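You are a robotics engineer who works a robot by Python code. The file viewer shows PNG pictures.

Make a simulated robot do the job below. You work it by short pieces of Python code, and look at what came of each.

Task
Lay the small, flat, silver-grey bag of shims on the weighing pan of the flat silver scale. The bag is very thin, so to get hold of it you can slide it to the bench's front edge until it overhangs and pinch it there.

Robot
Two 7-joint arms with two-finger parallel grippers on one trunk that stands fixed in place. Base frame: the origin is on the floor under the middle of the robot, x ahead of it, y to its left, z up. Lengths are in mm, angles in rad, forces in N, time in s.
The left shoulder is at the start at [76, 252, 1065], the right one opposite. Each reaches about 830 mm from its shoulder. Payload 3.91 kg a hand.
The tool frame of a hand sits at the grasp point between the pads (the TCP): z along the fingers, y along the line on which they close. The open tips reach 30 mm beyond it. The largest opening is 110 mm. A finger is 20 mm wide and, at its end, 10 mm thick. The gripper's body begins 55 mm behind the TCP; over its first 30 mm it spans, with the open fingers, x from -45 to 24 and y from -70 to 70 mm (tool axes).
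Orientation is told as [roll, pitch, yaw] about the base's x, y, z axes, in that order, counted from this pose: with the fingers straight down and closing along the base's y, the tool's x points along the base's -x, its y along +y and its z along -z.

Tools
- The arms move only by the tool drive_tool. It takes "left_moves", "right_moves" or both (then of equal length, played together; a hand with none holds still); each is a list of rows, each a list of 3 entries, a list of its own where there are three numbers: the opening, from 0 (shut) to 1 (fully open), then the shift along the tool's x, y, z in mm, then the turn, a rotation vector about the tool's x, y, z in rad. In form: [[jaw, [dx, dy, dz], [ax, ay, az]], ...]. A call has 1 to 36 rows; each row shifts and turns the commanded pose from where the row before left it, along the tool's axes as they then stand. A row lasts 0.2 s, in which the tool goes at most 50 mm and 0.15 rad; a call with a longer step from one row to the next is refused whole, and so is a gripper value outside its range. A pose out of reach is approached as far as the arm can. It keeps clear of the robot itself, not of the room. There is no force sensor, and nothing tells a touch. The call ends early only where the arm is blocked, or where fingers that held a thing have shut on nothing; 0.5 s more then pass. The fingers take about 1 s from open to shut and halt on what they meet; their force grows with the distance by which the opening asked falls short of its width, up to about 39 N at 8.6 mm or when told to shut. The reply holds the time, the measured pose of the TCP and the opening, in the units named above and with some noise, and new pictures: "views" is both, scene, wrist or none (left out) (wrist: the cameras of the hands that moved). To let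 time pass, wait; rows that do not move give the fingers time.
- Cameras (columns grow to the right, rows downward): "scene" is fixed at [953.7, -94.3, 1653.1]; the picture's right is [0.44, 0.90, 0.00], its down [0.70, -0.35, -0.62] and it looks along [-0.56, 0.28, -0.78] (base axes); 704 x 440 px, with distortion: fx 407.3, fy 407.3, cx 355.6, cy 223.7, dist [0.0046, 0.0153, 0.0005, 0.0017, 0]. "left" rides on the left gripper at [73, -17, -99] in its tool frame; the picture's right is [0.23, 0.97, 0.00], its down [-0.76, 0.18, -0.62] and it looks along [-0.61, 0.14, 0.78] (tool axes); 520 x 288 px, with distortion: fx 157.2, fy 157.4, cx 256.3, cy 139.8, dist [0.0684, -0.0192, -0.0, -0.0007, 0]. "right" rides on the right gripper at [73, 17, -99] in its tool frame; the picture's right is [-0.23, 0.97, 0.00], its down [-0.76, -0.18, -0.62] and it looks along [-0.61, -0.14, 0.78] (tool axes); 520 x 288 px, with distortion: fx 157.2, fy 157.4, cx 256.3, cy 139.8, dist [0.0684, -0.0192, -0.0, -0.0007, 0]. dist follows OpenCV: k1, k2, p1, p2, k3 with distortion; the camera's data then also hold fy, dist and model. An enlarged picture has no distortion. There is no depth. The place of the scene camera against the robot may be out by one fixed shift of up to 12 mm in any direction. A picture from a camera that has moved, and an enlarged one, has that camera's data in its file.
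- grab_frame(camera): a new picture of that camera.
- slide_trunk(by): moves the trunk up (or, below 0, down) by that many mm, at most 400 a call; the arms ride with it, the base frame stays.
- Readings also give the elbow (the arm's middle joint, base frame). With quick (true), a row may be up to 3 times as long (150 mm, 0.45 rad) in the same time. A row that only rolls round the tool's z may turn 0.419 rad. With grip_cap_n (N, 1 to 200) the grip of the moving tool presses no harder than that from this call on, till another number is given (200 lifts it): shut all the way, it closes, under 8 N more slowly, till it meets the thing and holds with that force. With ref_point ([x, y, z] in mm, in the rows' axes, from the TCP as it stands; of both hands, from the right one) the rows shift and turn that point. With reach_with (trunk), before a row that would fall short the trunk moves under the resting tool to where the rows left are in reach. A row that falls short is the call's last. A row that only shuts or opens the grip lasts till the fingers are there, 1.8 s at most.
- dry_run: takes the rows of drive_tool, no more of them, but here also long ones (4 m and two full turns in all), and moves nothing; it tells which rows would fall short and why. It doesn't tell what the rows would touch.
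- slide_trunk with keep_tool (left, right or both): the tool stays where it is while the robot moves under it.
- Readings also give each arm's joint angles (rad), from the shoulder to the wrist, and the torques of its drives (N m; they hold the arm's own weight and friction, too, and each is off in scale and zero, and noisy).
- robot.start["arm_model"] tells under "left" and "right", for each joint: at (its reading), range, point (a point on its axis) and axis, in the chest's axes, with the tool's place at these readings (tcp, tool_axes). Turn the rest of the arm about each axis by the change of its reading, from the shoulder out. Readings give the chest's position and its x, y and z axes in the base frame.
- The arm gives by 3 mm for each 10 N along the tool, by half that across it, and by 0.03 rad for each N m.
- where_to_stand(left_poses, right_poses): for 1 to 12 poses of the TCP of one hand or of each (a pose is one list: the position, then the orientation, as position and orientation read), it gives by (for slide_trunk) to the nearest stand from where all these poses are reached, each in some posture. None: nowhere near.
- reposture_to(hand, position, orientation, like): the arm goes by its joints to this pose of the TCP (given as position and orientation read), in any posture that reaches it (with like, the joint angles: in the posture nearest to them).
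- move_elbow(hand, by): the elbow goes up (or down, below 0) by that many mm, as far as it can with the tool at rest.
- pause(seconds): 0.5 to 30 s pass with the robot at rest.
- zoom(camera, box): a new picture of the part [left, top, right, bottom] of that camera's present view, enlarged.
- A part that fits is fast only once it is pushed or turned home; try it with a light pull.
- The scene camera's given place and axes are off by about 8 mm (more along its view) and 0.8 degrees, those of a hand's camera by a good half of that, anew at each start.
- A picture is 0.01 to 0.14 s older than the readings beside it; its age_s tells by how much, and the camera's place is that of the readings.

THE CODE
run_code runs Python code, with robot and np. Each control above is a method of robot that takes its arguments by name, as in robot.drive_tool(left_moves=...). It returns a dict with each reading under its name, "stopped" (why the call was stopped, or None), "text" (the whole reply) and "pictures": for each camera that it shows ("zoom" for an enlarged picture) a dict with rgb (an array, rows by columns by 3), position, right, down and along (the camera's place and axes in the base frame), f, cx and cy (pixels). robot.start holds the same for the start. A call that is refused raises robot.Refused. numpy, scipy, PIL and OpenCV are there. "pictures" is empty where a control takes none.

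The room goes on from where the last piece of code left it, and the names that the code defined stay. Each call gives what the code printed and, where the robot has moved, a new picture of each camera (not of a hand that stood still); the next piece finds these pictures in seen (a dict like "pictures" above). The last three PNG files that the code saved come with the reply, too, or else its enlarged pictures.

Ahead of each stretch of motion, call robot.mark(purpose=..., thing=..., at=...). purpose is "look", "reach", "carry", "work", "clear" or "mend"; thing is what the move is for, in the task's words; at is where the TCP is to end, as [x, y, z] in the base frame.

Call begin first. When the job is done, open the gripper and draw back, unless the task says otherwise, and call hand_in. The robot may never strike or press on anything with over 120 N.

Request:
begin()

```text
The code runs in /workdir/runs/start0.
clock: 0.0
left_position: [369.6, 334.2, 1095.0]
left_orientation: [0.0, -0.001, 0.001]
left_grip_width: 110.0
left_joint angles: [0.421, 2.142, 0.585, 2.082, 2.26, -1.609, 0.738]
left_joint torques: [6.37, 5.63, 5.65, -3.34, 0.06, 0.0, 0.07]
left_elbow: [127.9, 524.4, 1256.1]
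right_position: [497.1, -28.9, 1139.8]
right_orientation: [0.0, 0.0, -0.001]
right_grip_width: 109.9
right_joint angles: [2.491, 0.173, -1.257, 1.309, -1.297, 2.011, -1.887]
right_joint torques: [26.44, 2.28, 5.69, -0.61, -0.03, 0.16, -0.28]
right_elbow: [384.6, -277.9, 1190.1]
trunk travel left (down, up): [-328.0, 186.0]
chest position: [59.0, 0.8, 1075.7]
chest axes: [[0.8475, 0.0, -0.5308], [0.0, 1.0, 0.0], [0.5308, 0.0, 0.8475]]
at 0 s; pictures: scene, right, left
```

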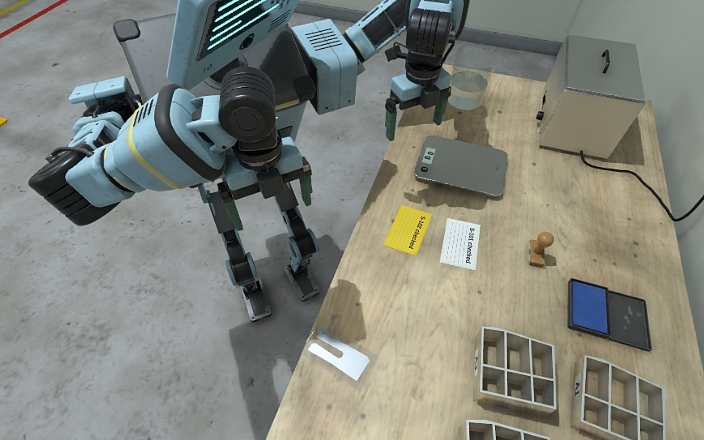

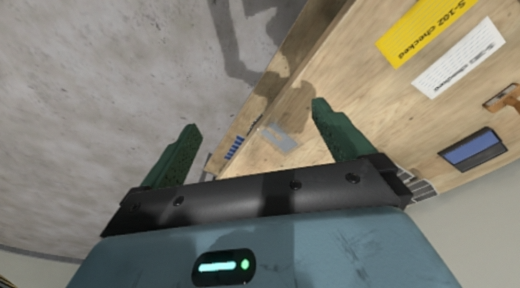

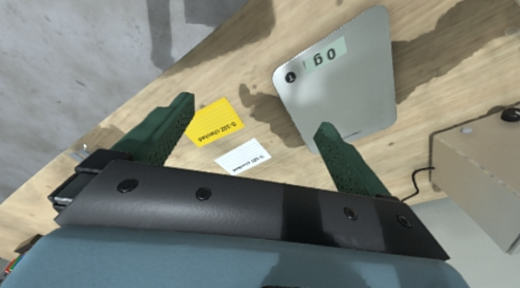

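```python
import json
print({k:(v if k not in('pictures','text') else None) for k,v in robot.start.items()})
for k,p in robot.start['pictures'].items():
    print(k,{a:b for a,b in p.items() if a!='rgb'})
z1=robot.zoom(camera='scene',box=[280,300,400,400])
z2=robot.zoom(camera='scene',box=[390,110,530,220])
z3=robot.zoom(camera='right',box=[230,95,330,175])
print(z1['text'])
print({a:b for a,b in z1['pictures']['zoom'].items() if a!='rgb'})
```

```text
{'stopped': None, 'text': None, 'clock': 0.0, 'left_position': [369.6, 334.2, 1095.0], 'left_orientation': [0.0, -0.001, 0.001], 'left_grip_width': 110.0, 'left_joint angles': [0.421, 2.142, 0.585, 2.082, 2.26, -1.609, 0.738], 'left_joint torques': [6.37, 5.63, 5.65, -3.34, 0.06, 0.0, 0.07], 'left_elbow': [127.9, 524.4, 1256.1], 'right_position': [497.1, -28.9, 1139.8], 'right_orientation': [0.0, 0.0, -0.001], 'right_grip_width': 109.9, 'right_joint angles': [2.491, 0.173, -1.257, 1.309, -1.297, 2.011, -1.887], 'right_joint torques': [26.44, 2.28, 5.69, -0.61, -0.03, 0.16, -0.28], 'right_elbow': [384.6, -277.9, 1190.1], 'trunk travel left (down, up)': [-328.0, 186.0], 'chest position': [59.0, 0.8, 1075.7], 'chest axes': [[0.8475, 0.0, -0.5308], [0.0, 1.0, 0.0], [0.5308, 0.0, 0.8475]], 'pictures': None, 'arm_model': {'left': {'at': [0.42132, 2.141, 0.58538, 2.08288, 2.25968, -1.60989, 0.73862], 'range': [[-1.15192, 2.96706], [-0.40143, 2.56563], [-2.56563, 2.56563], [0.03491, 2.51327], [-2.86234, 2.86234], [-2.00713, 2.00713], [-3.00197, 3.00197]], 'point': [[20.0, 182.0, 0.0], [20.0, 252.0, 0.0], [-2.0, 336.0, 49.2], [-36.3, 523.2, 186.9], [25.8, 474.7, 252.9], [152.3, 334.2, 341.8], [181.5, 334.3, 295.2]], 'axis': [[0.0, -1.0, 0.0], [0.9126, 0.0, 0.4089], [0.2207, -0.8417, -0.4927], [0.7911, 0.45, -0.4144], [-0.6055, 0.6724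, -0.4257], [-0.5701, -0.7397, -0.3576], [-0.5312, -0.0002, 0.8472]], 'slides': [False, False, False, False, False, False, False], 'tcp': [253.2, 334.3, 180.8], 'tool_axes': [[-0.8472, -0.0004, -0.5312], [-0.0005, 1.0, 0.0], [0.5312, 0.0002, -0.8472]]}, 'right': {'at': [2.49058, 0.17244, -1.25611, 1.3083, -1.29713, 2.00992, -1.88688], 'range': [[-1.15192, 2.96706], [-0.40143, 2.56563], [-2.56563, 2.56563], [0.03491, 2.51327], [-2.86234, 2.86234], [-2.00713, 2.00713], [-3.00197, 3.00197]], 'point': [[20.0, -182.0, 0.0], [20.0, -252.0, 0.0], [79.6, -269.1, 78.2], [214.3, -281.0, 270.3], [234.0, -208.7, 340.7], [236.6, -29.0, 447.2], [265.8, -29.0, 400.6]], 'axis': [[0.0, -1.0, 0.0], [0.7955, 0.0, -0.606], [0.597, -0.1715, 0.7837], [-0.7886, -0.3049, 0.534], [0.0126, 0.8602, 0.5098], [-0.8051, 0.3111, -0.5051], [0.5314, 0.0, -0.8471]], 'slides': [False, False, False, False, False, False, False], 'tcp': [337.6, -29.0, 286.2], 'tool_axes': [[-0.8471, 0.0003, -0.5314], [0.0003, 1.0, 0.0001], [0.5314, 0.0, -0.8471]]}}}
scene {'position': array([ 953.7,  -94.3, 1653.1]), 'right': array([0.4438, 0.8961, 0.    ]), 'down': array([ 0.7005, -0.3469, -0.6237]), 'along': array([-0.5589,  0.2768, -0.7817]), 'f': 407.3, 'cx': 355.6, 'cy': 223.7, 'fy': 407.3, 'dist': array([0.0046, 0.0153, 0.0005, 0.0017, 0.    ]), 'model': 'radial', 'age_s': 0.079}
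right {'position': array([ 425.3,  -12.7, 1236.6]), 'right': array([0.2266, 0.974 , 0.0013]), 'down': array([ 0.7615, -0.1779,  0.6233]), 'along': array([ 0.6072, -0.1403, -0.782 ]), 'f': 157.2, 'cx': 256.3, 'cy': 139.8, 'fy': 157.4, 'dist': array([ 0.0684, -0.0192, -0.    , -0.0007,  0.    ]), 'model': 'radial', 'age_s': 0.073}
left {'position': array([ 296.6,  316.3, 1192.8]), 'right': array([-2.264e-01,  9.740e-01,  5.000e-04]), 'down': array([0.7619, 0.1768, 0.623 ]), 'along': array([ 0.6067,  0.1414, -0.7823]), 'f': 157.2, 'cx': 256.3, 'cy': 139.8, 'fy': 157.4, 'dist': array([ 0.0684, -0.0192, -0.    , -0.0007,  0.    ]), 'model': 'radial', 'age_s': 0.066}
4.43 times; it has an f, cx and cy of its own
{'position': array([ 953.7,  -94.3, 1653.1]), 'right': array([0.4438, 0.8961, 0.    ]), 'down': array([ 0.7005, -0.3469, -0.6237]), 'along': array([-0.5589,  0.2768, -0.7817]), 'f': 1802.6, 'cx': 421.2, 'cy': -337.5, 'age_s': 0.079}
at 0 s; pictures: 002_zoom.png, 003_zoom.png, 004_zoom.png
```

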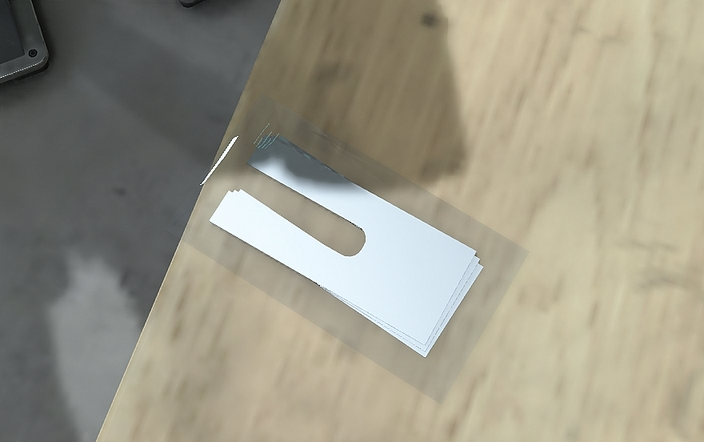

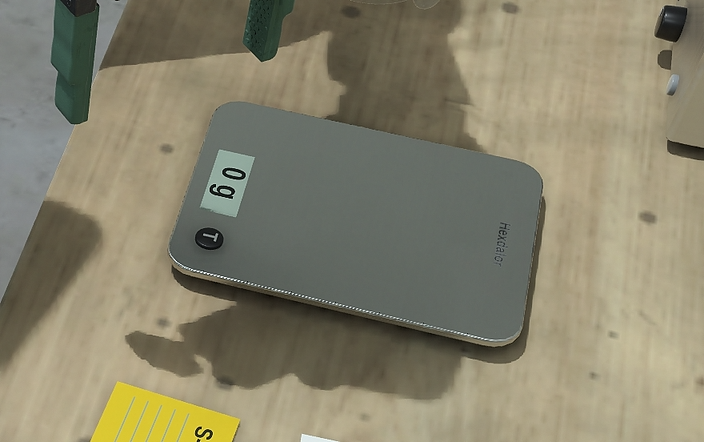

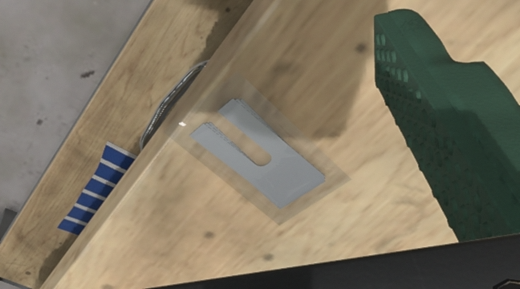

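```python
import cv2
from PIL import Image
def ray(p,u,v):
    if 'dist' in p and p['dist'] is not None:
        K=np.array([[p['f'],0,p['cx']],[0,p.get('fy',p['f']),p['cy']],[0,0,1.]])
        x,y=cv2.undistortPoints(np.array([[[u,v]]],float),K,np.array(p['dist'],float)).ravel()
    else:
        x=(u-p['cx'])/p['f'];y=(v-p['cy'])/p['f']
    d=np.array(p['along'])+x*np.array(p['right'])+y*np.array(p['down'])
    return np.array(p['position'],float),d/np.linalg.norm(d)
def onz(p,u,v,z):
    o,d=ray(p,u,v); return o+d*(z-o[2])/d[2]
def tri(*obs):
    A=np.zeros((3,3));b=np.zeros(3);rs=[ray(*o) for o in obs]
    for o,d in rs:
        M=np.eye(3)-np.outer(d,d);A+=M;b+=M@o
    X=np.linalg.solve(A,b)
    return X.round(1),[round(float(np.linalg.norm(np.cross(X-o,d))),1) for o,d in rs]
def proj(p,X):
    r=np.array(X,float)-p['position']
    c=np.array([r@p['right'],r@p['down'],r@p['along']])
    if 'dist' in p:
        K=np.array([[p['f'],0,p['cx']],[0,p.get('fy',p['f']),p['cy']],[0,0,1.]])
        return cv2.projectPoints(c[None],np.zeros(3),np.zeros(3),K,np.array(p['dist'],float))[0].ravel()
    return np.array([p['cx']+p['f']*c[0]/c[2],p['cy']+p['f']*c[1]/c[2]])
def Z(cam,box):
    return robot.zoom(camera=cam,box=box)['pictures']['zoom']
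sb=z1['pictures']['zoom'];ss=z2['pictures']['zoom'];rb=z3['pictures']['zoom']
sc=Z('scene',[370,190,500,280]); rc=Z('right',[360,0,520,110]); lc=Z('left',[170,90,290,185])
```

```text
at 0 s; pictures: 005_zoom.png, 006_zoom.png, 007_zoom.png
```

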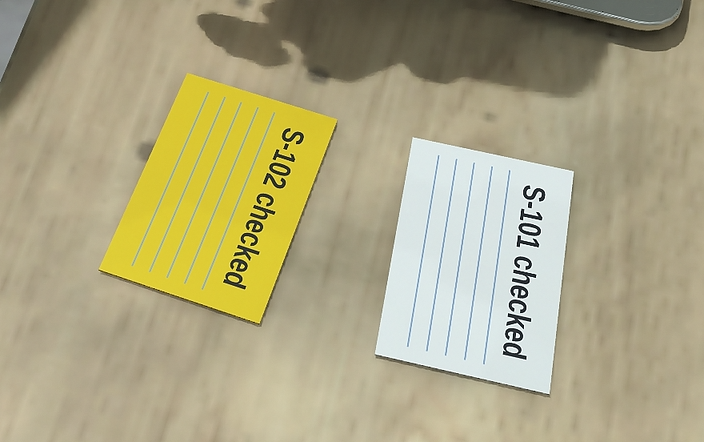

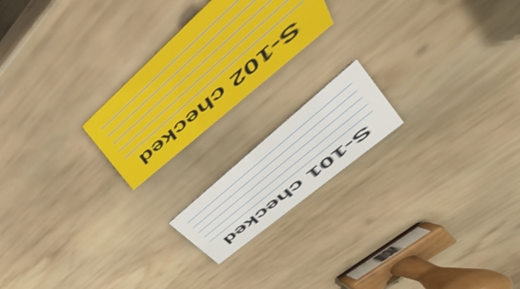

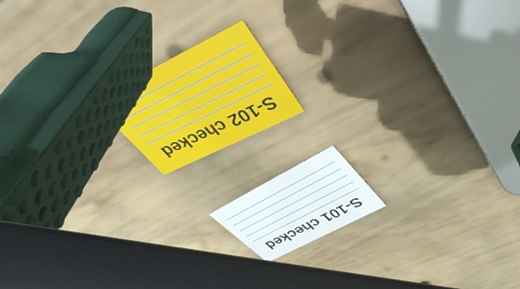

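```python
pts={'w1':[(413,138),(357,59),(333,145)],'w2':[(574,171),(403,122),(386,205)],'w3':[(550,394),(219,264),(268,263)],'w4':[(375,354),(169,223),(209,214)],
'y2':[(337,119),(333,25),(304,111)],'y3':[(260,323),(135,190),(165,175)]}
for k,(a,b,c) in pts.items():
    print(k,tri((sc,*a),(rc,*b),(lc,*c)),'sr',tri((sc,*a),(rc,*b)),'sl',tri((sc,*a),(lc,*c)),'rl',tri((rc,*b),(lc,*c)))
for k,a,b in [('bagfar1',(529,252),(351,179)),('bagfar2',(441,404),(279,225)),('shim',(209,220),(191,131)),('shim2',(427,357),(281,208)),('shim3',(483,266),(325,178))]:
    print(k,tri((sb,*a),(rb,*b)))
```

```text
w1 (array([512.9, 360.4, 909. ]), [10.9, 12.5, 2.4]) sr (array([514.4, 355.1, 914.2]), [11.4, 11.4]) sl (array([507.2, 363.4, 916.6]), [2.3, 2.3]) rl (array([523.6, 364.8, 891.8]), [1.0, 1.0])
w2 (array([563.5, 416.5, 909.2]), [11.1, 12.9, 2.4]) sr (array([564.4, 411.6, 913.1]), [11.8, 11.8]) sl (array([557.7, 419. , 916.4]), [2.9, 2.9]) rl (array([576.7, 423.9, 891.4]), [2.1, 2.1])
w3 (array([657.4, 331.4, 910.3]), [9.9, 12.1, 2.9]) sr (array([657.1, 327.5, 913.4]), [10.8, 10.8]) sl (array([652.2, 335.7, 915.8]), [2.0, 2.0]) rl (array([671.8, 334. , 895.7]), [3.0, 3.0])
w4 (array([606.3, 274.9, 910.1]), [10.1, 11.7, 2.6]) sr (array([606.4, 270.9, 914.5]), [10.7, 10.7]) sl (array([600.9, 279.9, 915.4]), [2.0, 2.0]) rl (array([618.4, 275. , 895.8]), [1.9, 1.9])
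y2 (array([488. , 333.6, 909.9]), [11.4, 13.0, 2.8]) sr (array([490.3, 327.3, 916.9]), [11.7, 11.7]) sl (array([481.8, 337.1, 917.9]), [2.0, 2.0]) rl (array([498.1, 337. , 891.9]), [0.0, 0.0])
y3 (array([570.3, 238.5, 910.8]), [9.8, 11.4, 3.0]) sr (array([570.8, 233.9, 916.8]), [10.2, 10.2]) sl (array([564.7, 243.9, 915.7]), [1.4, 1.4]) rl (array([581.1, 237.4, 896.4]), [1.0, 1.0])
bagfar1 (array([725.8,  61. , 911.1]), [7.9, 7.9])
bagfar2 (array([762.9,   1.8, 909.7]), [6.9, 6.9])
shim (array([653.4, -49.8, 912.9]), [4.2, 4.2])
shim2 (array([744.2,   5.3, 909.9]), [6.6, 6.6])
shim3 (array([721.7,  41.8, 909.4]), [7.4, 7.4])
at 0 s; pictures: none, as the robot has not moved
```

```python
S=robot.start['pictures']['scene']
for z in (900,912):
    print(z,'edge',[onz(sb,*q,z).round(0) for q in [(96,441),(182,240),(281,0)]],onz(ss,0,303,z).round(0),onz(ss,127,0,z).round(0))
    print('bag',[onz(sb,*q,z).round(0) for q in [(529,252),(441,404),(180,240),(260,94)]])
    print('scale',[onz(ss,*q,z+18).round(0) for q in [(222,98),(548,165),(520,347),(162,265),(209,238),(228,183)]])
sg=Z('scene',[190,130,340,240]); sl=Z('scene',[370,50,480,150]); ls=Z('left',[250,0,420,170])
```

```text
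900 edge [array([ 713., -119.,  900.]), array([652., -58., 900.]), array([566.,  25., 900.])] [322. 266. 900.] [ 84. 500. 900.]
bag [array([722.,  71., 900.]), array([761.,  10., 900.]), array([651., -59., 900.]), array([605.,  -2., 900.])]
scale [array([231., 488., 918.]), array([387., 646., 918.]), array([510., 523., 918.]), array([353., 365., 918.]), array([346., 404., 918.]), array([307., 444., 918.])]
912 edge [array([ 716., -119.,  912.]), array([657., -59., 912.]), array([572.,  23., 912.])] [332. 260. 912.] [ 98. 490. 912.]
bag [array([726.,  69., 912.]), array([764.,   8., 912.]), array([656., -60., 912.]), array([611.,  -4., 912.])]
scale [array([243., 478., 930.]), array([396., 633., 930.]), array([517., 513., 930.]), array([363., 357., 930.]), array([356., 396., 930.]), array([317., 435., 930.])]
at 0 s; pictures: 008_zoom.png, 009_zoom.png, 010_zoom.png
```

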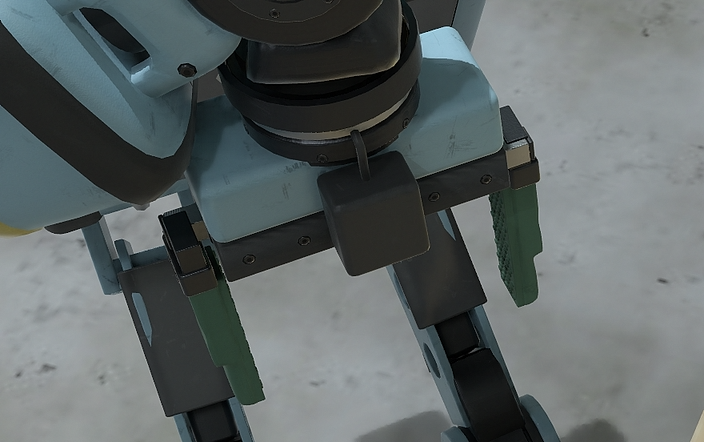

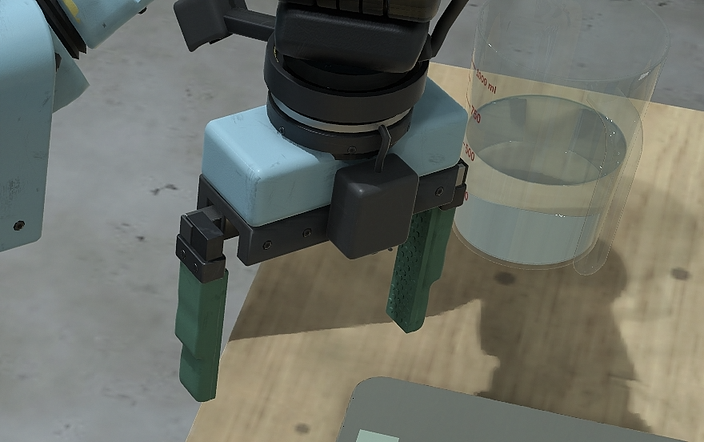

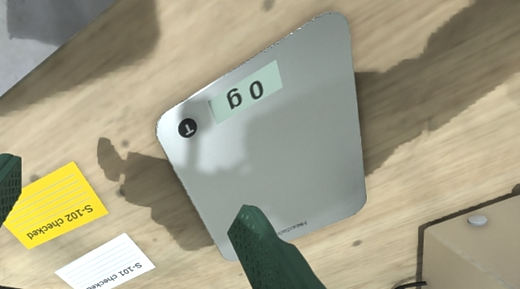

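```python
from scipy.spatial.transform import Rotation as Rot
R0=np.diag([-1.,1,-1])
def Rof(rpy): return Rot.from_euler('xyz',rpy).as_matrix()@R0
def rpy_of(R): return Rot.from_matrix(R@R0.T).as_euler('xyz')
def pose(r,h): return np.array(r[h+'_position'],float),Rof(r[h+'_orientation'])
def overlay(p,polys,name,scale=1,crop=None):
    im=np.ascontiguousarray(p['rgb']).copy()
    im=cv2.resize(im,None,fx=scale,fy=scale,interpolation=cv2.INTER_CUBIC)
    for P in polys:
        q=np.array([(proj(p,X)+0.5)*scale-0.5 for X in P])
        cv2.polylines(im,[np.round(q*16).astype(np.int32)],True,(255,0,0),1,cv2.LINE_AA,4)
    Image.fromarray(im).save(name)
def tips(r,h):
    t,R=pose(r,h);w=r[h+'_grip_width']/2
    return [[t+R@np.array([x,s*y,30]) for x,y in [(-10,w),(10,w),(10,w+10),(-10,w+10)]] for s in(1,-1)]
st=robot.start
overlay(sg,tips(st,'right'),'a.png',2);overlay(sl,tips(st,'left'),'b.png',2)
rf=Z('right',[160,70,360,180]);overlay(rf,tips(st,'right'),'c.png',2)
```

```text
at 0 s; pictures: a.png, b.png, c.png
```

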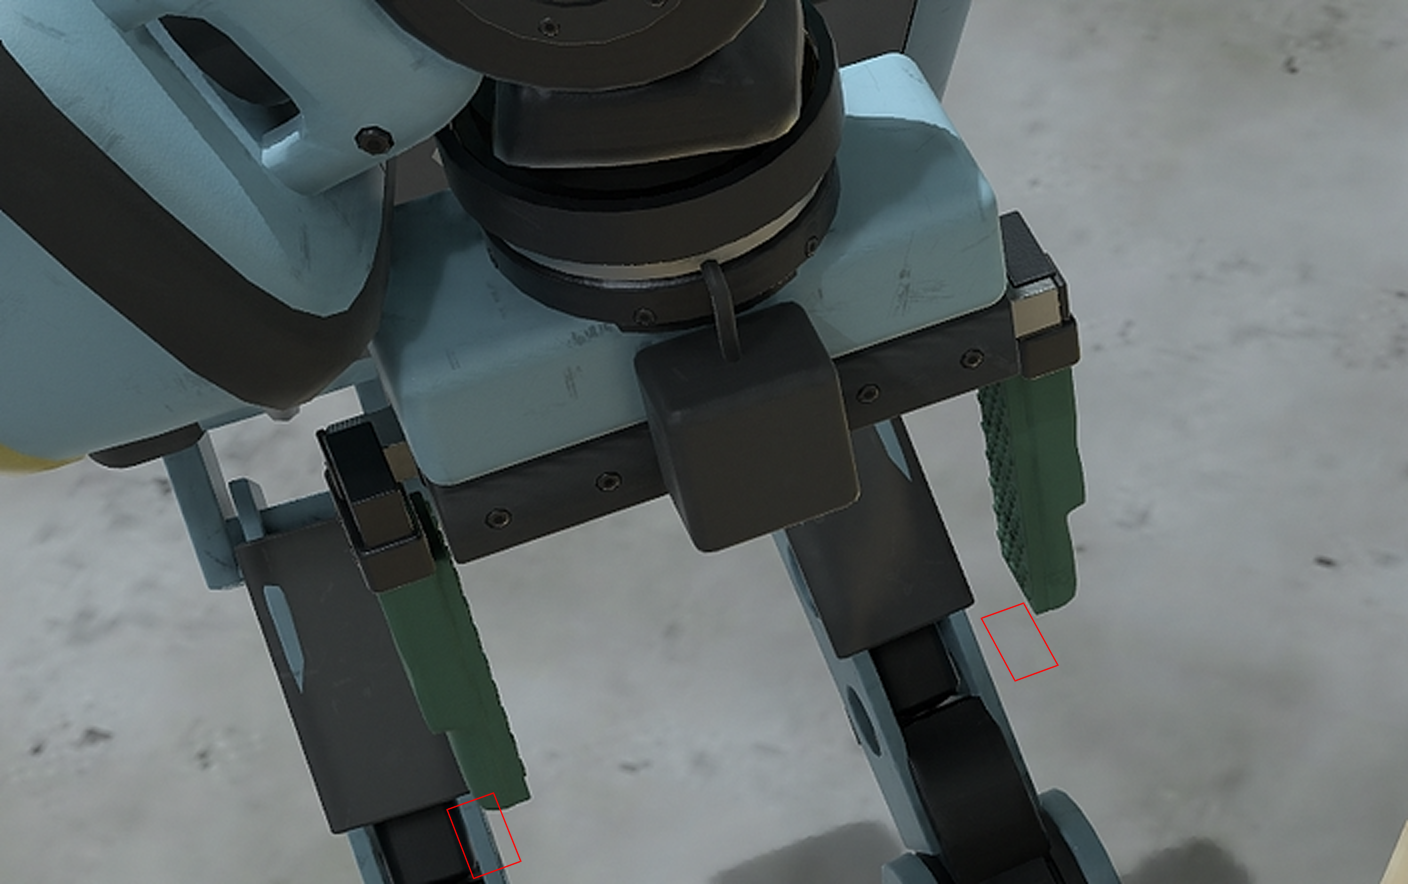

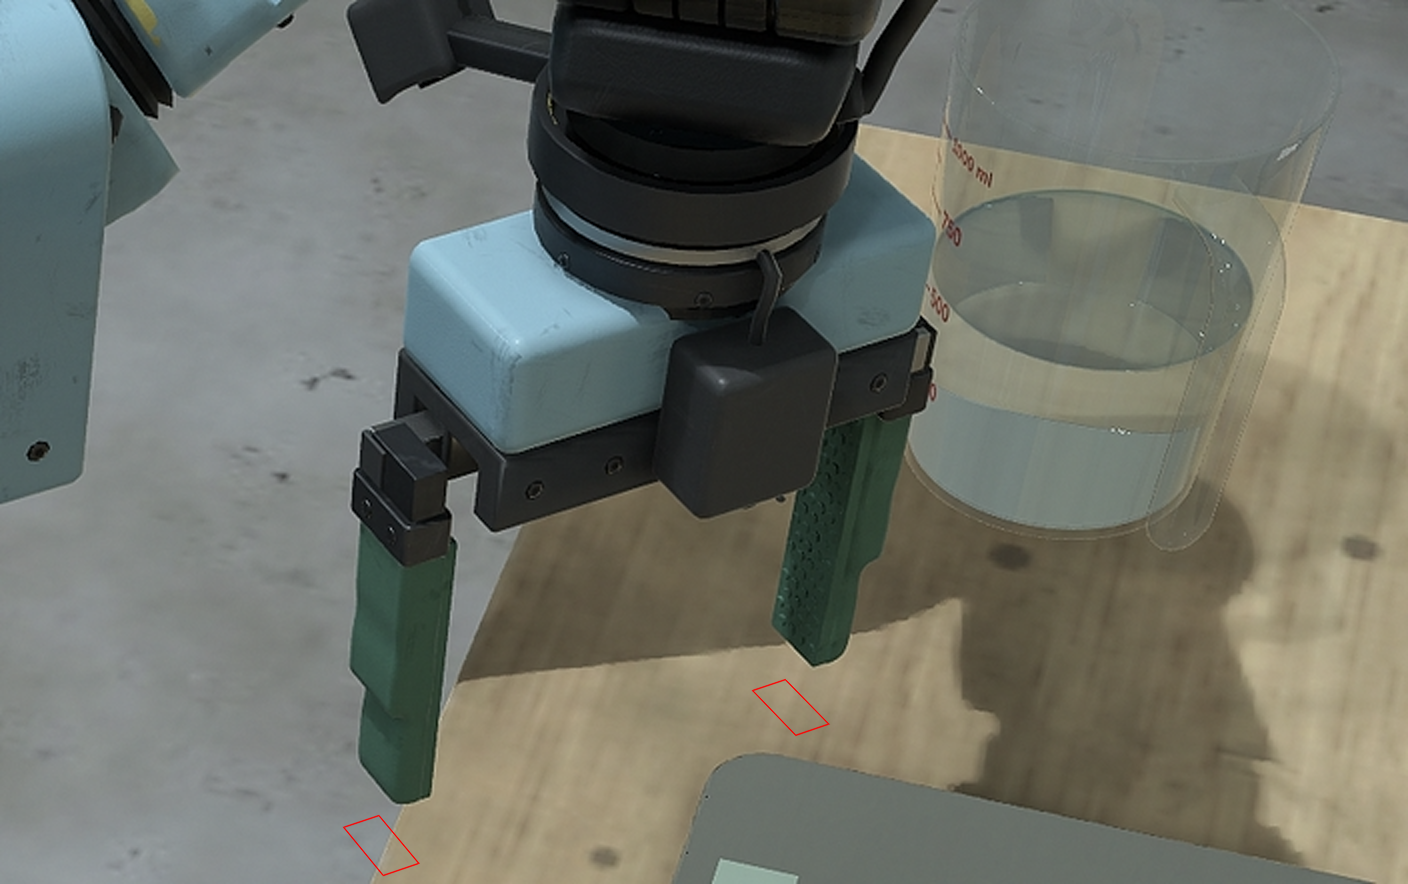

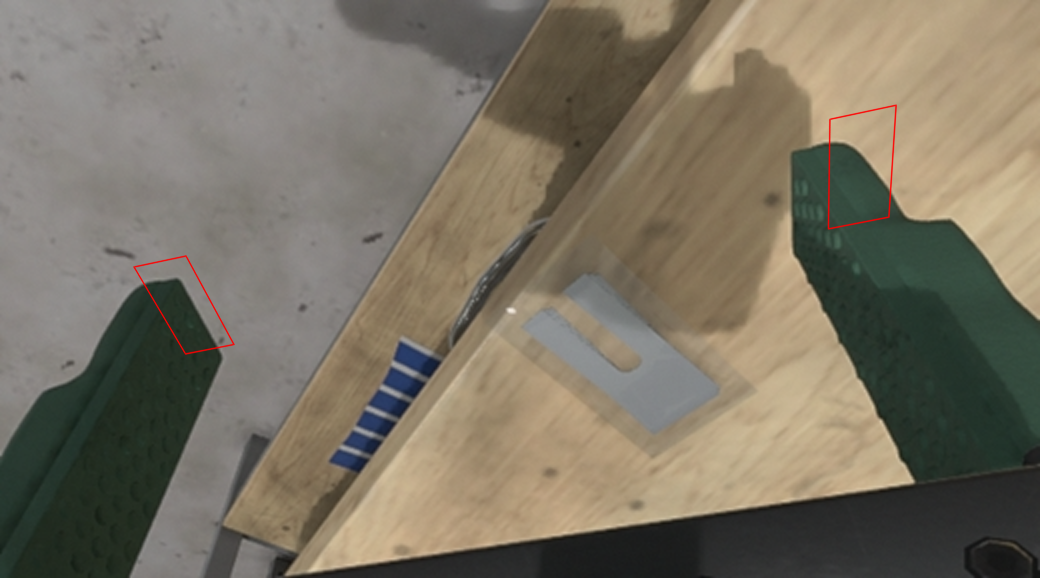

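```python
lf=Z('left',[155,70,355,180]);overlay(lf,tips(st,'left'),'a.png',2)
def show(p,name,s=2): Image.fromarray(cv2.resize(np.ascontiguousarray(p['rgb']),None,fx=s,fy=s,interpolation=cv2.INTER_CUBIC)).save(name)
ft=[Z('right',[170,115,230,148]),Z('right',[290,90,350,123]),Z('left',[160,85,220,118]),Z('left',[292,115,352,148])]
Image.fromarray(np.vstack([np.hstack([ft[0]['rgb'],ft[1]['rgb']]),np.hstack([ft[2]['rgb'],ft[3]['rgb']])])).save('b.png')
print([f['rgb'].shape for f in ft],[f['f'] for f in ft])
for h in('left','right'):
    t,R=pose(st,h);p=st['pictures'][h];print(h,R.T@(p['position']-t),R.T@p['right'],R.T@p['down'],R.T@p['along'])
print(ft[0]['position'],ft[1]['position'],rf['position'],ft[0]['along'],ft[1]['along'])
```

```text
[(289, 520, 3), (289, 520, 3), (289, 520, 3), (289, 520, 3)] [1384.7, 1384.7, 1380.3, 1384.7]
left [ 72.920027   -17.82699106 -97.87296895] [ 2.25425274e-01  9.74225913e-01 -7.25425599e-04] [-0.76269904  0.17603801 -0.62223761] [-0.60605849  0.14079323  0.78290645]
right [ 71.8161641   16.12819191 -96.8       ] [-0.22562589  0.97422611 -0.0013    ] [-0.76167752 -0.17713841 -0.6233    ] [-0.60734    -0.13969273  0.782     ]
[ 425.3  -12.7 1236.6] [ 425.3  -12.7 1236.6] [ 425.3  -12.7 1236.6] [ 0.6072 -0.1403 -0.782 ] [ 0.6072 -0.1403 -0.782 ]
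at 0 s; pictures: a.png, b.png
```

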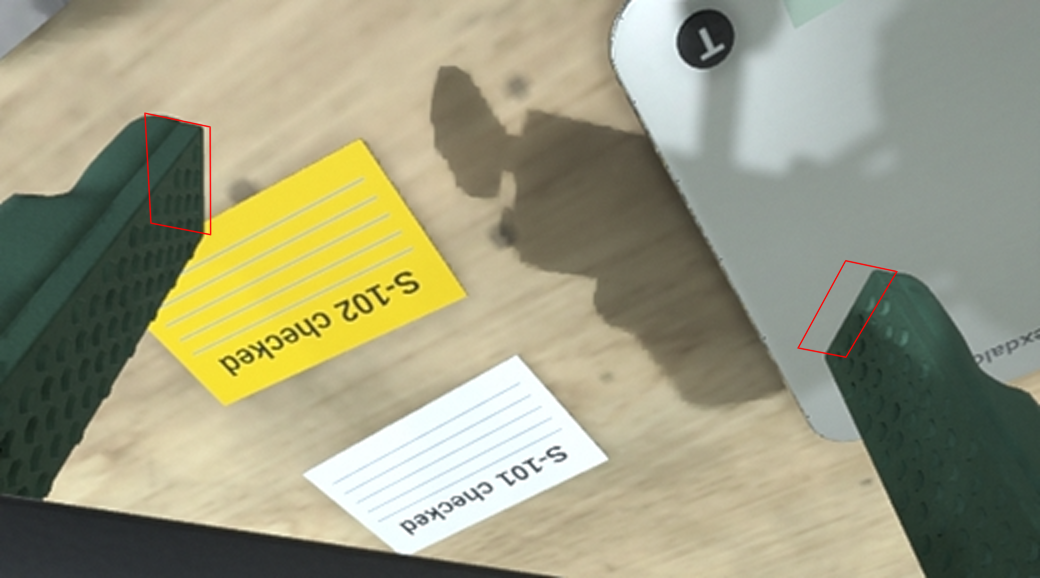

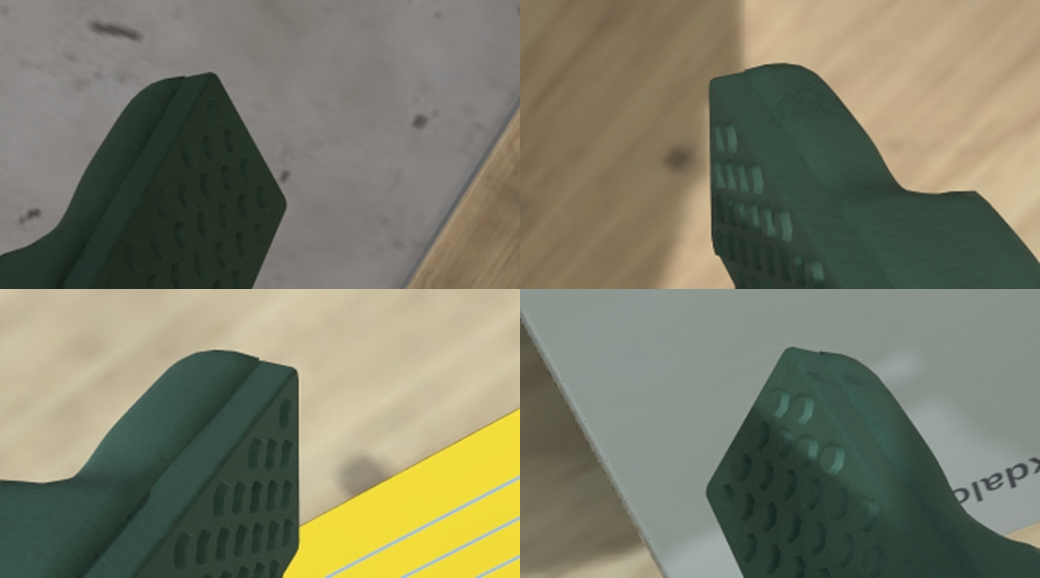

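```python
from scipy.optimize import least_squares
CAM={'scene':0,'right':1,'left':2}
def fix(p,cam,E):
    e=E[CAM[cam]]
    M=np.array([p['right'],p['down'],p['along']]).T
    U,_,Vt=np.linalg.svd(M);M=U@Vt
    M2=M@Rot.from_rotvec(e[3:]).as_matrix()
    q=dict(p);q['position']=np.array(p['position'])+M@e[:3];q['right'],q['down'],q['along']=M2.T
    return q
def tp(r,h,x): t,R=pose(r,h);return t+R@np.array(x,float)
known=[('right',ft[0],(215,71),tp(st,'right',[10,-55,30])),('right',ft[0],(288,205),tp(st,'right',[-10,-55,30])),
('right',ft[1],(189,79),tp(st,'right',[10,55,30])),('right',ft[1],(192,252),tp(st,'right',[-10,55,30])),
('left',ft[2],(298,79),tp(st,'left',[10,-55,30])),('left',ft[2],(299,258),tp(st,'left',[-10,-55,30])),
('left',ft[3],(268,57),tp(st,'left',[10,55,30])),('left',ft[3],(185,202),tp(st,'left',[-10,55,30])),
('scene',sg,(264.3,398.8),tp(st,'right',[-10,-55,30])),('scene',sg,(518.3,306.8),tp(st,'right',[-10,55,30])),('scene',sg,(500.3,276.3),tp(st,'right',[10,55,30])),
('scene',sl,(215.8,397.3),tp(st,'left',[-10,-55,30])),('scene',sl,(406.8,333.3),tp(st,'left',[-10,55,30])),('scene',sl,(385.3,311.8),tp(st,'left',[10,55,30]))]
plane=[([('scene',sc,a),('right',rc,b),('left',lc,c)],1.0) for a,b,c in pts.values()]
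plane+=[([('scene',sb,a),('right',rb,b)],dz) for a,b,dz in [((529,252),(351,179),1),((441,404),(279,225),1),((209,220),(191,131),1),((427,357),(281,208),1),((483,266),(325,178),1),((429,20),(361,48),0)]]
def solve(known,plane,z0=900):
    def res(x):
        E=x[:18].reshape(3,6);zb=x[18];r=[]
        r+=list(E[0,:3]/10)+list(E[0,3:]/0.009)
        for i in(1,2): r+=list(E[i,:3]/3)+list(E[i,3:]/0.006)
        for cam,p,uv,X in known:
            o,d=ray(fix(p,cam,E),*uv);r+=list(np.cross(X-o,d)/0.7)
        for obs,dz in plane:
            rs=[ray(fix(p,cam,E),*uv) for cam,p,uv in obs]
            zz=0 if dz is None else zb+dz
            A=np.zeros((3,3));b=np.zeros(3)
            for o,d in rs:
                M=np.eye(3)-np.outer(d,d);A+=M;b+=M@o
            X=np.append(np.linalg.solve(A[:2,:2],b[:2]-A[:2,2]*zz),zz)
            for o,d in rs: r+=list(np.cross(X-o,d)/(1.5 if dz is None else 0.5))
        return np.array(r)
    x0=np.zeros(19);x0[18]=z0
    s=least_squares(res,x0,x_scale=[1,1,1,.002,.002,.002]*3+[1],loss='soft_l1')
    C=np.linalg.inv(s.jac.T@s.jac)
    print('cost',s.cost,len(s.fun),'z',s.x[18],'+-',C[18,18]**.5,'max',abs(s.fun).max());print(s.x[:18].reshape(3,6).round(4))
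    return s.x[:18].reshape(3,6),s.x[18]
np.set_printoptions(suppress=True,linewidth=150)
E,zb=solve(known,plane)
F=lambda p,c:fix(p,c,E)
print('edge',[onz(F(sb,'scene'),*q,zb).round(1) for q in [(96,441),(182,240),(281,0)]],onz(F(ss,'scene'),0,303,zb).round(1),onz(F(ss,'scene'),127,0,zb).round(1))
print('bag',[onz(F(sb,'scene'),*q,zb+1).round(1) for q in [(529,252),(441,404),(180,240),(260,94)]])
print('T',tri((F(ss,'scene'),209,238),(F(ls,'left'),187,128)))
for a,b in [((218,150),(277,60)),((255,157),(282,89)),((236,217),(219,125)),((200,208),(207,99))]: print(tri((F(ss,'scene'),*a),(F(ls,'left'),*b)))
```

```text
cost 22.671918874861284 150 z 901.0530703040979 +- 1.224940935114489 max 2.6854237611735186
[[-15.3312   7.5003  11.3707  -0.0083   0.0142  -0.0013]
 [  3.5404  -3.3573  -8.0563  -0.0022   0.0007  -0.0064]
 [ -1.9788  -0.6612   7.498    0.0089  -0.0007  -0.0004]]
edge [array([ 719.6, -124.8,  901.1]), array([660.8, -65.1, 901.1]), array([578.1,  16.8, 901.1])] [342.9 252.9 901.1] [114.4 481.6 901.1]
bag [array([730. ,  61.4, 902.1]), array([767.5,   1.1, 902.1]), array([660.9, -65.9, 902.1]), array([616.2, -10.1, 902.1])]
T (array([366.6, 387.5, 919.7]), [0.3, 0.3])
(array([298.5, 439.6, 918.4]), [0.7, 0.7])
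(array([316.8, 455.3, 920.5]), [0.0, 0.0])
(array([357.2, 415.1, 918.5]), [0.7, 0.7])
(array([339.7, 397.2, 918.1]), [1.2, 1.2])
at 0 s; pictures: none, as the robot has not moved
```

```python
def ortho(p,c,ang,z,half=(110,70),s=5,grid=20):
    u=np.array([np.cos(ang),np.sin(ang),0]);v=np.array([-u[1],u[0],0])
    a=(np.arange(2*half[0]*s)/s-half[0]);b=half[1]-np.arange(2*half[1]*s)/s
    X=np.array([c[0],c[1],z])+a[None,:,None]*u+b[:,None,None]*v-p['position']
    w=X@p['along'];mx=p['cx']+p['f']*(X@p['right'])/w;my=p['cy']+p['f']*(X@p['down'])/w
    im=cv2.remap(np.ascontiguousarray(p['rgb']),mx.astype('f4'),my.astype('f4'),cv2.INTER_CUBIC)
    if grid:
        for i in range(-(half[0]//grid)*grid,half[0],grid):
            for j in range(-(half[1]//grid)*grid,half[1],grid):
                cv2.circle(im,(int((i+half[0])*s),int((half[1]-j)*s)),4 if i==j==0 else 1,(255,0,0),-1)
    return im
ang=np.radians(32)
sb2=Z('scene',[295,310,390,395])
Image.fromarray(ortho(F(sb2,'scene'),(695,-3),ang,902)).save('a.png')
sw=Z('scene',[370,20,650,280])
Image.fromarray(ortho(F(sw,'scene'),(390,490),np.pi/4,918.5,half=(300,330),s=1.5,grid=50)).save('b.png')
from scipy.spatial.transform import Slerp
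from scipy.interpolate import PchipInterpolator
def Rside(yaw,pitch):
    z=np.array([np.cos(yaw)*np.cos(pitch),np.sin(yaw)*np.cos(pitch),-np.sin(pitch)]);x=np.array([-np.sin(yaw),np.cos(yaw),0]);return np.array([x,np.cross(z,x),z]).T
def path(start,way,n,ease=True):
    W=[start]+way
    L=[0]
    for a,b in zip(W,W[1:]): L.append(L[-1]+max(np.linalg.norm(np.array(b[0])-a[0])/50,Rot.from_matrix(a[1].T@b[1]).magnitude()/.15,1e-3))
    L=np.array(L)/L[-1]
    v=np.ones(n)
    if ease and n>=4: v[[0,-1]]=.35;v[[1,-2]]=.75
    s=np.clip(np.cumsum(v)/v.sum(),0,1)
    P=PchipInterpolator(L,np.array([w[0] for w in W],float))(s);Rs=Slerp(L,Rot.from_matrix([w[1] for w in W]))(s).as_matrix();J=np.interp(s,L,[w[2] for w in W])
    return list(zip(P,Rs,J))
def rows(start,ps):
    out=[];p,R=start[:2]
    for q,Q,j in ps:
        out.append([float(j),(R.T@(np.array(q)-p)).tolist(),Rot.from_matrix(R.T@Q).as_rotvec().tolist()]);p,R=np.array(q),Q
    return out
def peak(rw): return max(np.linalg.norm(r[1]) for r in rw).round(1),max(np.linalg.norm(r[2]) for r in rw).round(3)
cmd={h:(*pose(st,h),1.0) for h in('left','right')}
u=np.array([np.cos(ang),np.sin(ang),0]);up=np.array([0,0,1.]);bc=np.array([695,-3,902.])
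Rs_=Rof([0,0,ang]);Rp=Rside(ang,0)
pin=bc-u*(50+62)
pr=path(cmd['right'],[(bc-u*25+up*130,Rof([0,0,ang*.9]),.1),(bc+u*10+up*60,Rs_,0)],12)
pl=path(cmd['left'],[(pin-u*60,Rp,.45)],18)
print(pin,peak(rows(cmd['right'],pr)),peak(rows(cmd['left'],pl)))
print(robot.dry_run(right_moves=rows(cmd['right'],pr))['text'])
print(robot.dry_run(left_moves=rows(cmd['left'],pl+[(pin,Rp,.45)]))['text'])
```

```text
[600.01861323 -62.35095759 902.        ] (np.float64(31.5), np.float64(0.068)) (np.float64(31.0), np.float64(0.112))
right hand would fall short: row 7, 8, 9, 10, 11 (row 7: the arm would meet the robot's body; short by 22.0 mm and 0.052 rad; no clear posture reaches the last pose from here; it does with the tool turned by [0.279, -0.436, 0.0] rad about the base axes; with reach_with the robot looks for a place from which the rows are in reach)
left hand would fall short: row 7, 8, 9, 10, 11, 12, 13, 14, 15, 16, 17, 18, 19 (row 7: joint 2, 6 at its end (1 is at the shoulder); short by 12.0 mm and 0.035 rad; another posture of the arm reaches the last pose; with reach_with the robot looks for a place from which the rows are in reach)
at 0 s; pictures: scene, a.png, b.png
```

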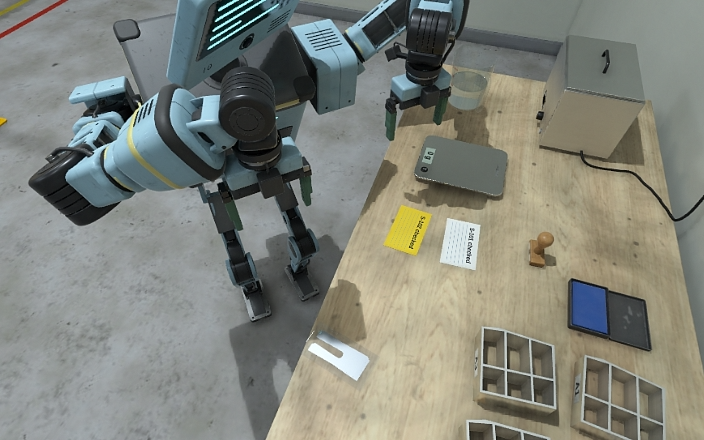

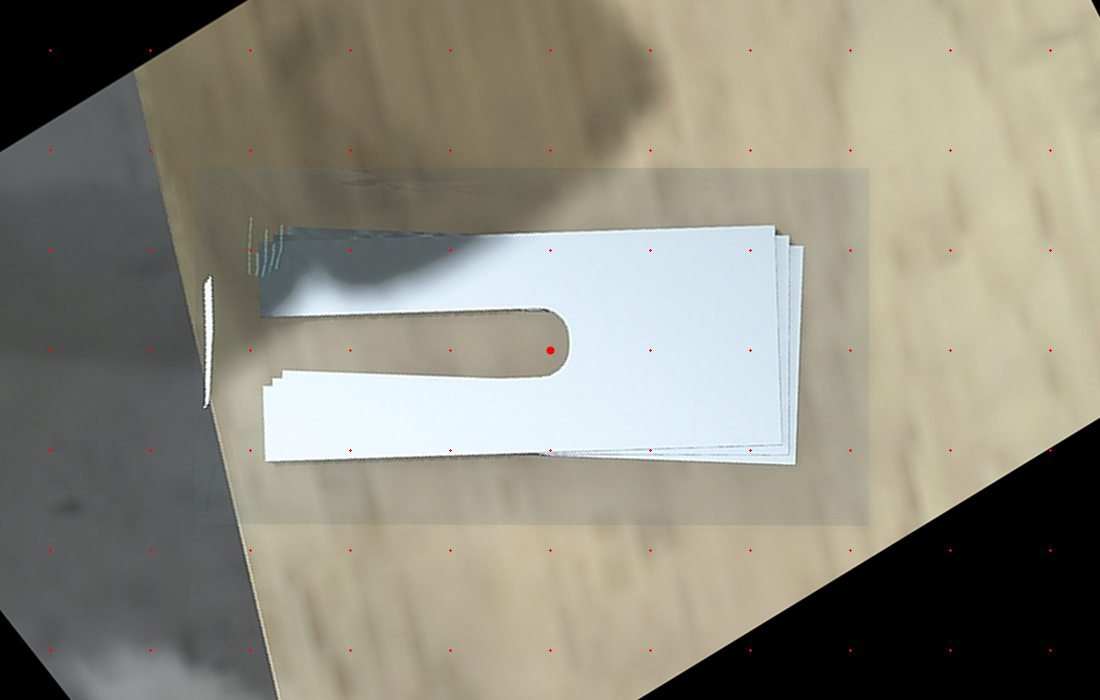

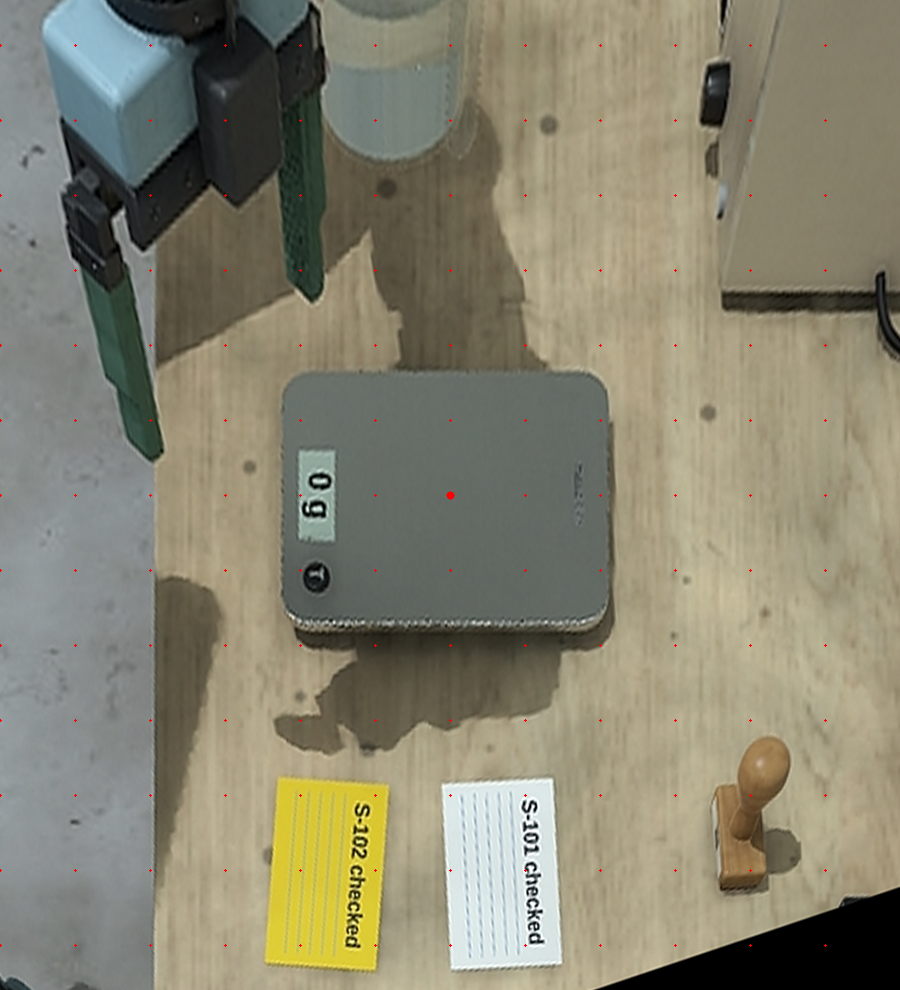

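```python
AM=st['arm_model']
def fk(h,q,r=st,full=False):
    m=AM[h];R=np.eye(3);t=np.zeros(3);P=[]
    for i in range(7):
        p=np.array(m['point'][i]);a=np.array(m['axis'][i]);a=a/np.linalg.norm(a)
        P.append(R@p+t)
        Q=cv2.Rodrigues(a*(q[i]-m['at'][i]))[0]
        t=t+R@(p-Q@p);R=R@Q
    C=np.array(r['chest axes']).T;c=np.array(r['chest position'])
    T=C@(R@np.array(m['tcp'])+t)+c;RR=C@R@np.array(m['tool_axes']).T
    return (T,RR,[C@p+c for p in P]) if full else (T,RR)
for h in('left','right'):
    T,R,P=fk(h,st[h+'_joint angles'],full=True);print(T.round(1),R.round(2).tolist(),np.array(P).round(0).tolist())
bc=np.array([695,-3,902.])-3.3*u+0.7*np.array([-u[1],u[0],0]);n=np.array([.7071,.7071,0])
pan=np.array([390,490,918.5])+n*12+np.array([.7071,-.7071,0])*2
pin=bc-u*(67.5+43-2)
def P6(p,R): return list(map(float,p))+list(map(float,rpy_of(R)))
FL=np.diag([-1.,-1,1])
for h in('left','right'):
  for fl in(0,1):
    G=FL if fl else np.eye(3)
    print(h,fl,'pinch',robot.where_to_stand(**{h+'_poses':[P6(pin,Rp@G)]})['text'])
    for yaw in (0,45,70,90):
        R=Rside(np.radians(yaw),np.radians(35));d=np.array([np.cos(np.radians(yaw)),np.sin(np.radians(yaw)),0])
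        print('   place',yaw,robot.where_to_stand(**{h+'_poses':[P6(pan+d*67-R[:,2]*133,R@G),P6(pan-d*90+up*40,R@G)]})['text'])
```

```text
[ 369.8  335.  1094.6] [[-1.0, -0.0, 0.0], [-0.0, 1.0, -0.0], [-0.0, 0.0, -1.0]] [[76.0, 183.0, 1065.0], [76.0, 253.0, 1065.0], [83.0, 337.0, 1119.0], [128.0, 524.0, 1254.0], [215.0, 475.0, 1277.0], [370.0, 335.0, 1285.0], [370.0, 335.0, 1230.0]]
[ 497.   -28.6 1139. ] [[-1.0, 0.0, 0.0], [0.0, 1.0, -0.0], [-0.0, -0.0, -1.0]] [[76.0, -181.0, 1065.0], [76.0, -251.0, 1065.0], [168.0, -268.0, 1100.0], [384.0, -280.0, 1191.0], [438.0, -208.0, 1240.0], [497.0, -28.0, 1329.0], [497.0, -28.0, 1274.0]]
left 0 pinch by: -100.0
   place 0 by: 0.0
   place 45 by: -300.0
   place 70 by: 100.0
   place 90 by: 0.0
left 1 pinch by: None
   place 0 by: 0.0
   place 45 by: -300.0
   place 70 by: 100.0
   place 90 by: 0.0
right 0 pinch by: 0.0
   place 0 by: None
   place 45 by: None
   place 70 by: None
   place 90 by: None
right 1 pinch by: 0.0
   place 0 by: None
   place 45 by: None
   place 70 by: None
   place 90 by: None
at 0 s; pictures: scene
```

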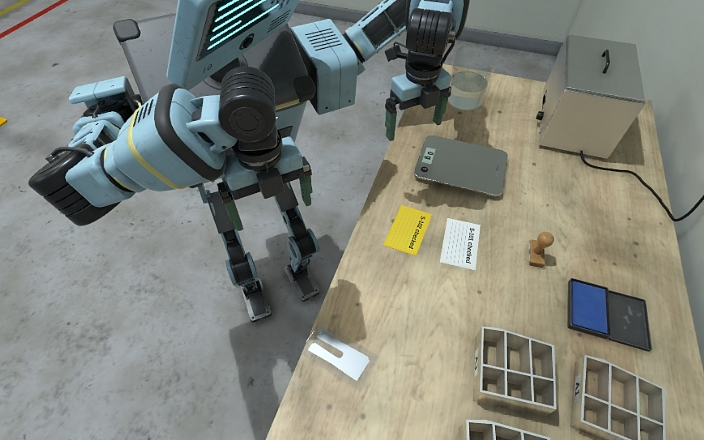

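```python
def ik(h,p,R,q0,w=0.0,r=st):
    lo,hi=np.array(AM[h]['range']).T;q0=np.clip(q0,lo+1e-3,hi-1e-3)
    def f(q):
        T,RR=fk(h,q,r)
        m=np.minimum(q-lo,hi-q)
        return np.r_[(T-p),300*cv2.Rodrigues(R.T@RR)[0].ravel(),w*(q-q0),1.0*np.exp(-m/0.3)]
    s=least_squares(f,q0,bounds=(lo,hi),max_nfev=80)
    q=s.x;return q,np.linalg.norm(s.fun[:6]),np.minimum(q-lo,hi-q).min()
e_=np.array([-.7071,.7071,0])
for sh in(0,50,100):
  for yaw in(32,20,10,0):
    R=Rside(np.radians(yaw),0);p=pin+e_*sh
    print(sh,yaw,robot.where_to_stand(left_poses=[P6(p,R),P6(p-R[:,2]*60,R)])['text'])
    for q0 in([1.5,0,1,1,2.5,-1.4,0],[1.5,0,-1,1,-1.5,-1.4,0],[1.5,0,1,1,0,1.4,0]):
        q,er,m=ik('left',p,R,np.array(q0,float));print('    ',q.round(2),round(er,1),round(m,2),fk('left',q,full=True)[2][3].round(0))
```

```text
0 32 by: None
     [ 1.56 -0.4   0.91  0.03  2.86 -1.15  0.77] 247.3 0.0 [351. 145. 909.]
     [ 1.44 -0.32 -1.21  1.12 -0.88 -1.8  -0.15] 0.0 0.08 [320. 122. 879.]
     [ 1.76 -0.27 -1.64  1.11  2.86  1.98 -3.  ] 0.6 0.0 [366. 134. 950.]
0 20 by: -100.0
     [ 1.25 -0.26 -1.04  1.34  2.08  1.51  2.82] 0.0 0.14 [287. 142. 831.]
     [ 1.34 -0.21 -1.16  1.34 -0.93 -1.6  -0.26] 0.0 0.19 [310. 156. 847.]
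     [ 1.79 -0.15 -1.69  1.34  2.86  1.88 -3.  ] 0.2 0.0 [381. 175. 952.]
0 10 by: 0.0
     [ 0.94 -0.38 -0.72  1.49  1.86  1.04  2.6 ] 0.0 0.02 [210. 112. 794.]
     [ 1.23 -0.16 -1.06  1.49 -0.96 -1.38 -0.36] 0.0 0.25 [289. 176. 819.]
     [ 1.8  -0.04 -1.7   1.49  2.84  1.76 -3.  ] 0.0 0.0 [388. 209. 954.]
0 0 by: 0.0
     [ 0.86 -0.36 -0.65  1.61  2.01  0.82  2.43] 0.0 0.04 [190. 118. 781.]
     [ 1.18 -0.08 -1.02  1.61 -0.88 -1.2  -0.43] 0.0 0.32 [280. 201. 805.]
     [ 0.86 -0.37 -0.64  1.61 -1.14 -0.81 -0.72] 0.0 0.03 [188. 116. 782.]
50 32 by: 0.0
     [ 1.51 -0.4   0.91  0.03  2.86 -1.28  0.77] 250.1 0.0 [343. 145. 895.]
     [ 1.22 -0.25 -1.07  1.41 -1.14 -1.75 -0.35] 0.0 0.15 [282. 146. 825.]
     [ 1.72 -0.15 -1.64  1.31  2.79  2.01 -3.  ] 32.0 0.0 [373. 175. 934.]
50 20 by: 0.0
     [ 0.85 -0.39 -0.73  1.59  1.71  1.17  2.6 ] 0.0 0.01 [183. 109. 783.]
     [ 1.2  -0.13 -1.1   1.59 -1.04 -1.61 -0.39] 0.0 0.27 [281. 184. 810.]
     [ 0.81 -0.4  -0.63  1.28  1.23  1.02 -3.  ] 107.7 0.0 [175. 107. 781.]
50 10 by: 0.0
     [ 0.76 -0.36 -0.68  1.72  1.83  0.96  2.47] 0.0 0.04 [160. 117. 772.]
     [ 1.13 -0.06 -1.06  1.72 -0.98 -1.42 -0.45] 0.0 0.34 [267. 208. 794.]
     [ 0.8  -0.32 -0.72  1.72 -1.27 -1.01 -0.65] 0.0 0.08 [171. 129. 770.]
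50 0 by: 0.0
     [ 0.69 -0.36 -0.61  1.82  2.05  0.75  2.25] 0.0 0.04 [139. 120. 765.]
     [ 1.13  0.05 -1.07  1.82 -0.85 -1.29 -0.46] 0.0 0.45 [269. 243. 793.]
     [ 0.72 -0.32 -0.64  1.82 -1.08 -0.79 -0.85] 0.0 0.08 [149. 132. 762.]
100 32 by: 0.0
     [ 1.45 -0.4   0.91  0.03  2.86 -1.4   0.78] 257.2 0.0 [333. 145. 882.]
     [ 1.09 -0.16 -1.05  1.64 -1.24 -1.74 -0.46] 0.0 0.24 [252. 173. 793.]
     [ 0.7  -0.4  -0.61  1.39  1.14  1.16 -3.  ] 117.1 0.0 [141. 107. 771.]
100 20 by: 0.0
     [ 0.67 -0.37 -0.71  1.8   1.67  1.08  2.51] 0.0 0.03 [133. 115. 766.]
     [ 1.06 -0.06 -1.06  1.8  -1.12 -1.59 -0.49] 0.0 0.35 [246. 208. 781.]
     [ 0.49 -0.4  -0.52  1.63  1.    0.75 -3.  ] 108.2 0.0 [ 82. 109. 763.]
100 10 by: 0.0
     [ 0.59 -0.35 -0.65  1.92  1.84  0.87  2.36] 0.0 0.05 [109. 121. 760.]
     [ 1.06  0.05 -1.08  1.92 -0.99 -1.48 -0.5 ] 0.0 0.45 [249. 243. 779.]
     [ 0.59 -0.35 -0.66  1.92 -1.31 -0.87 -0.79] 0.0 0.05 [109. 121. 760.]
100 0 by: 0.0
     [ 0.57 -0.3  -0.61  2.01  2.12  0.75  2.16] 0.0 0.11 [103. 139. 752.]
     [ 1.08  0.16 -1.09  2.01 -0.85 -1.35 -0.49] 0.0 0.5 [253. 280. 783.]
     [ 0.53 -0.35 -0.58  2.01 -1.02 -0.68 -1.04] 0.0 0.05 [ 91. 123. 758.]
at 0 s; pictures: scene
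```

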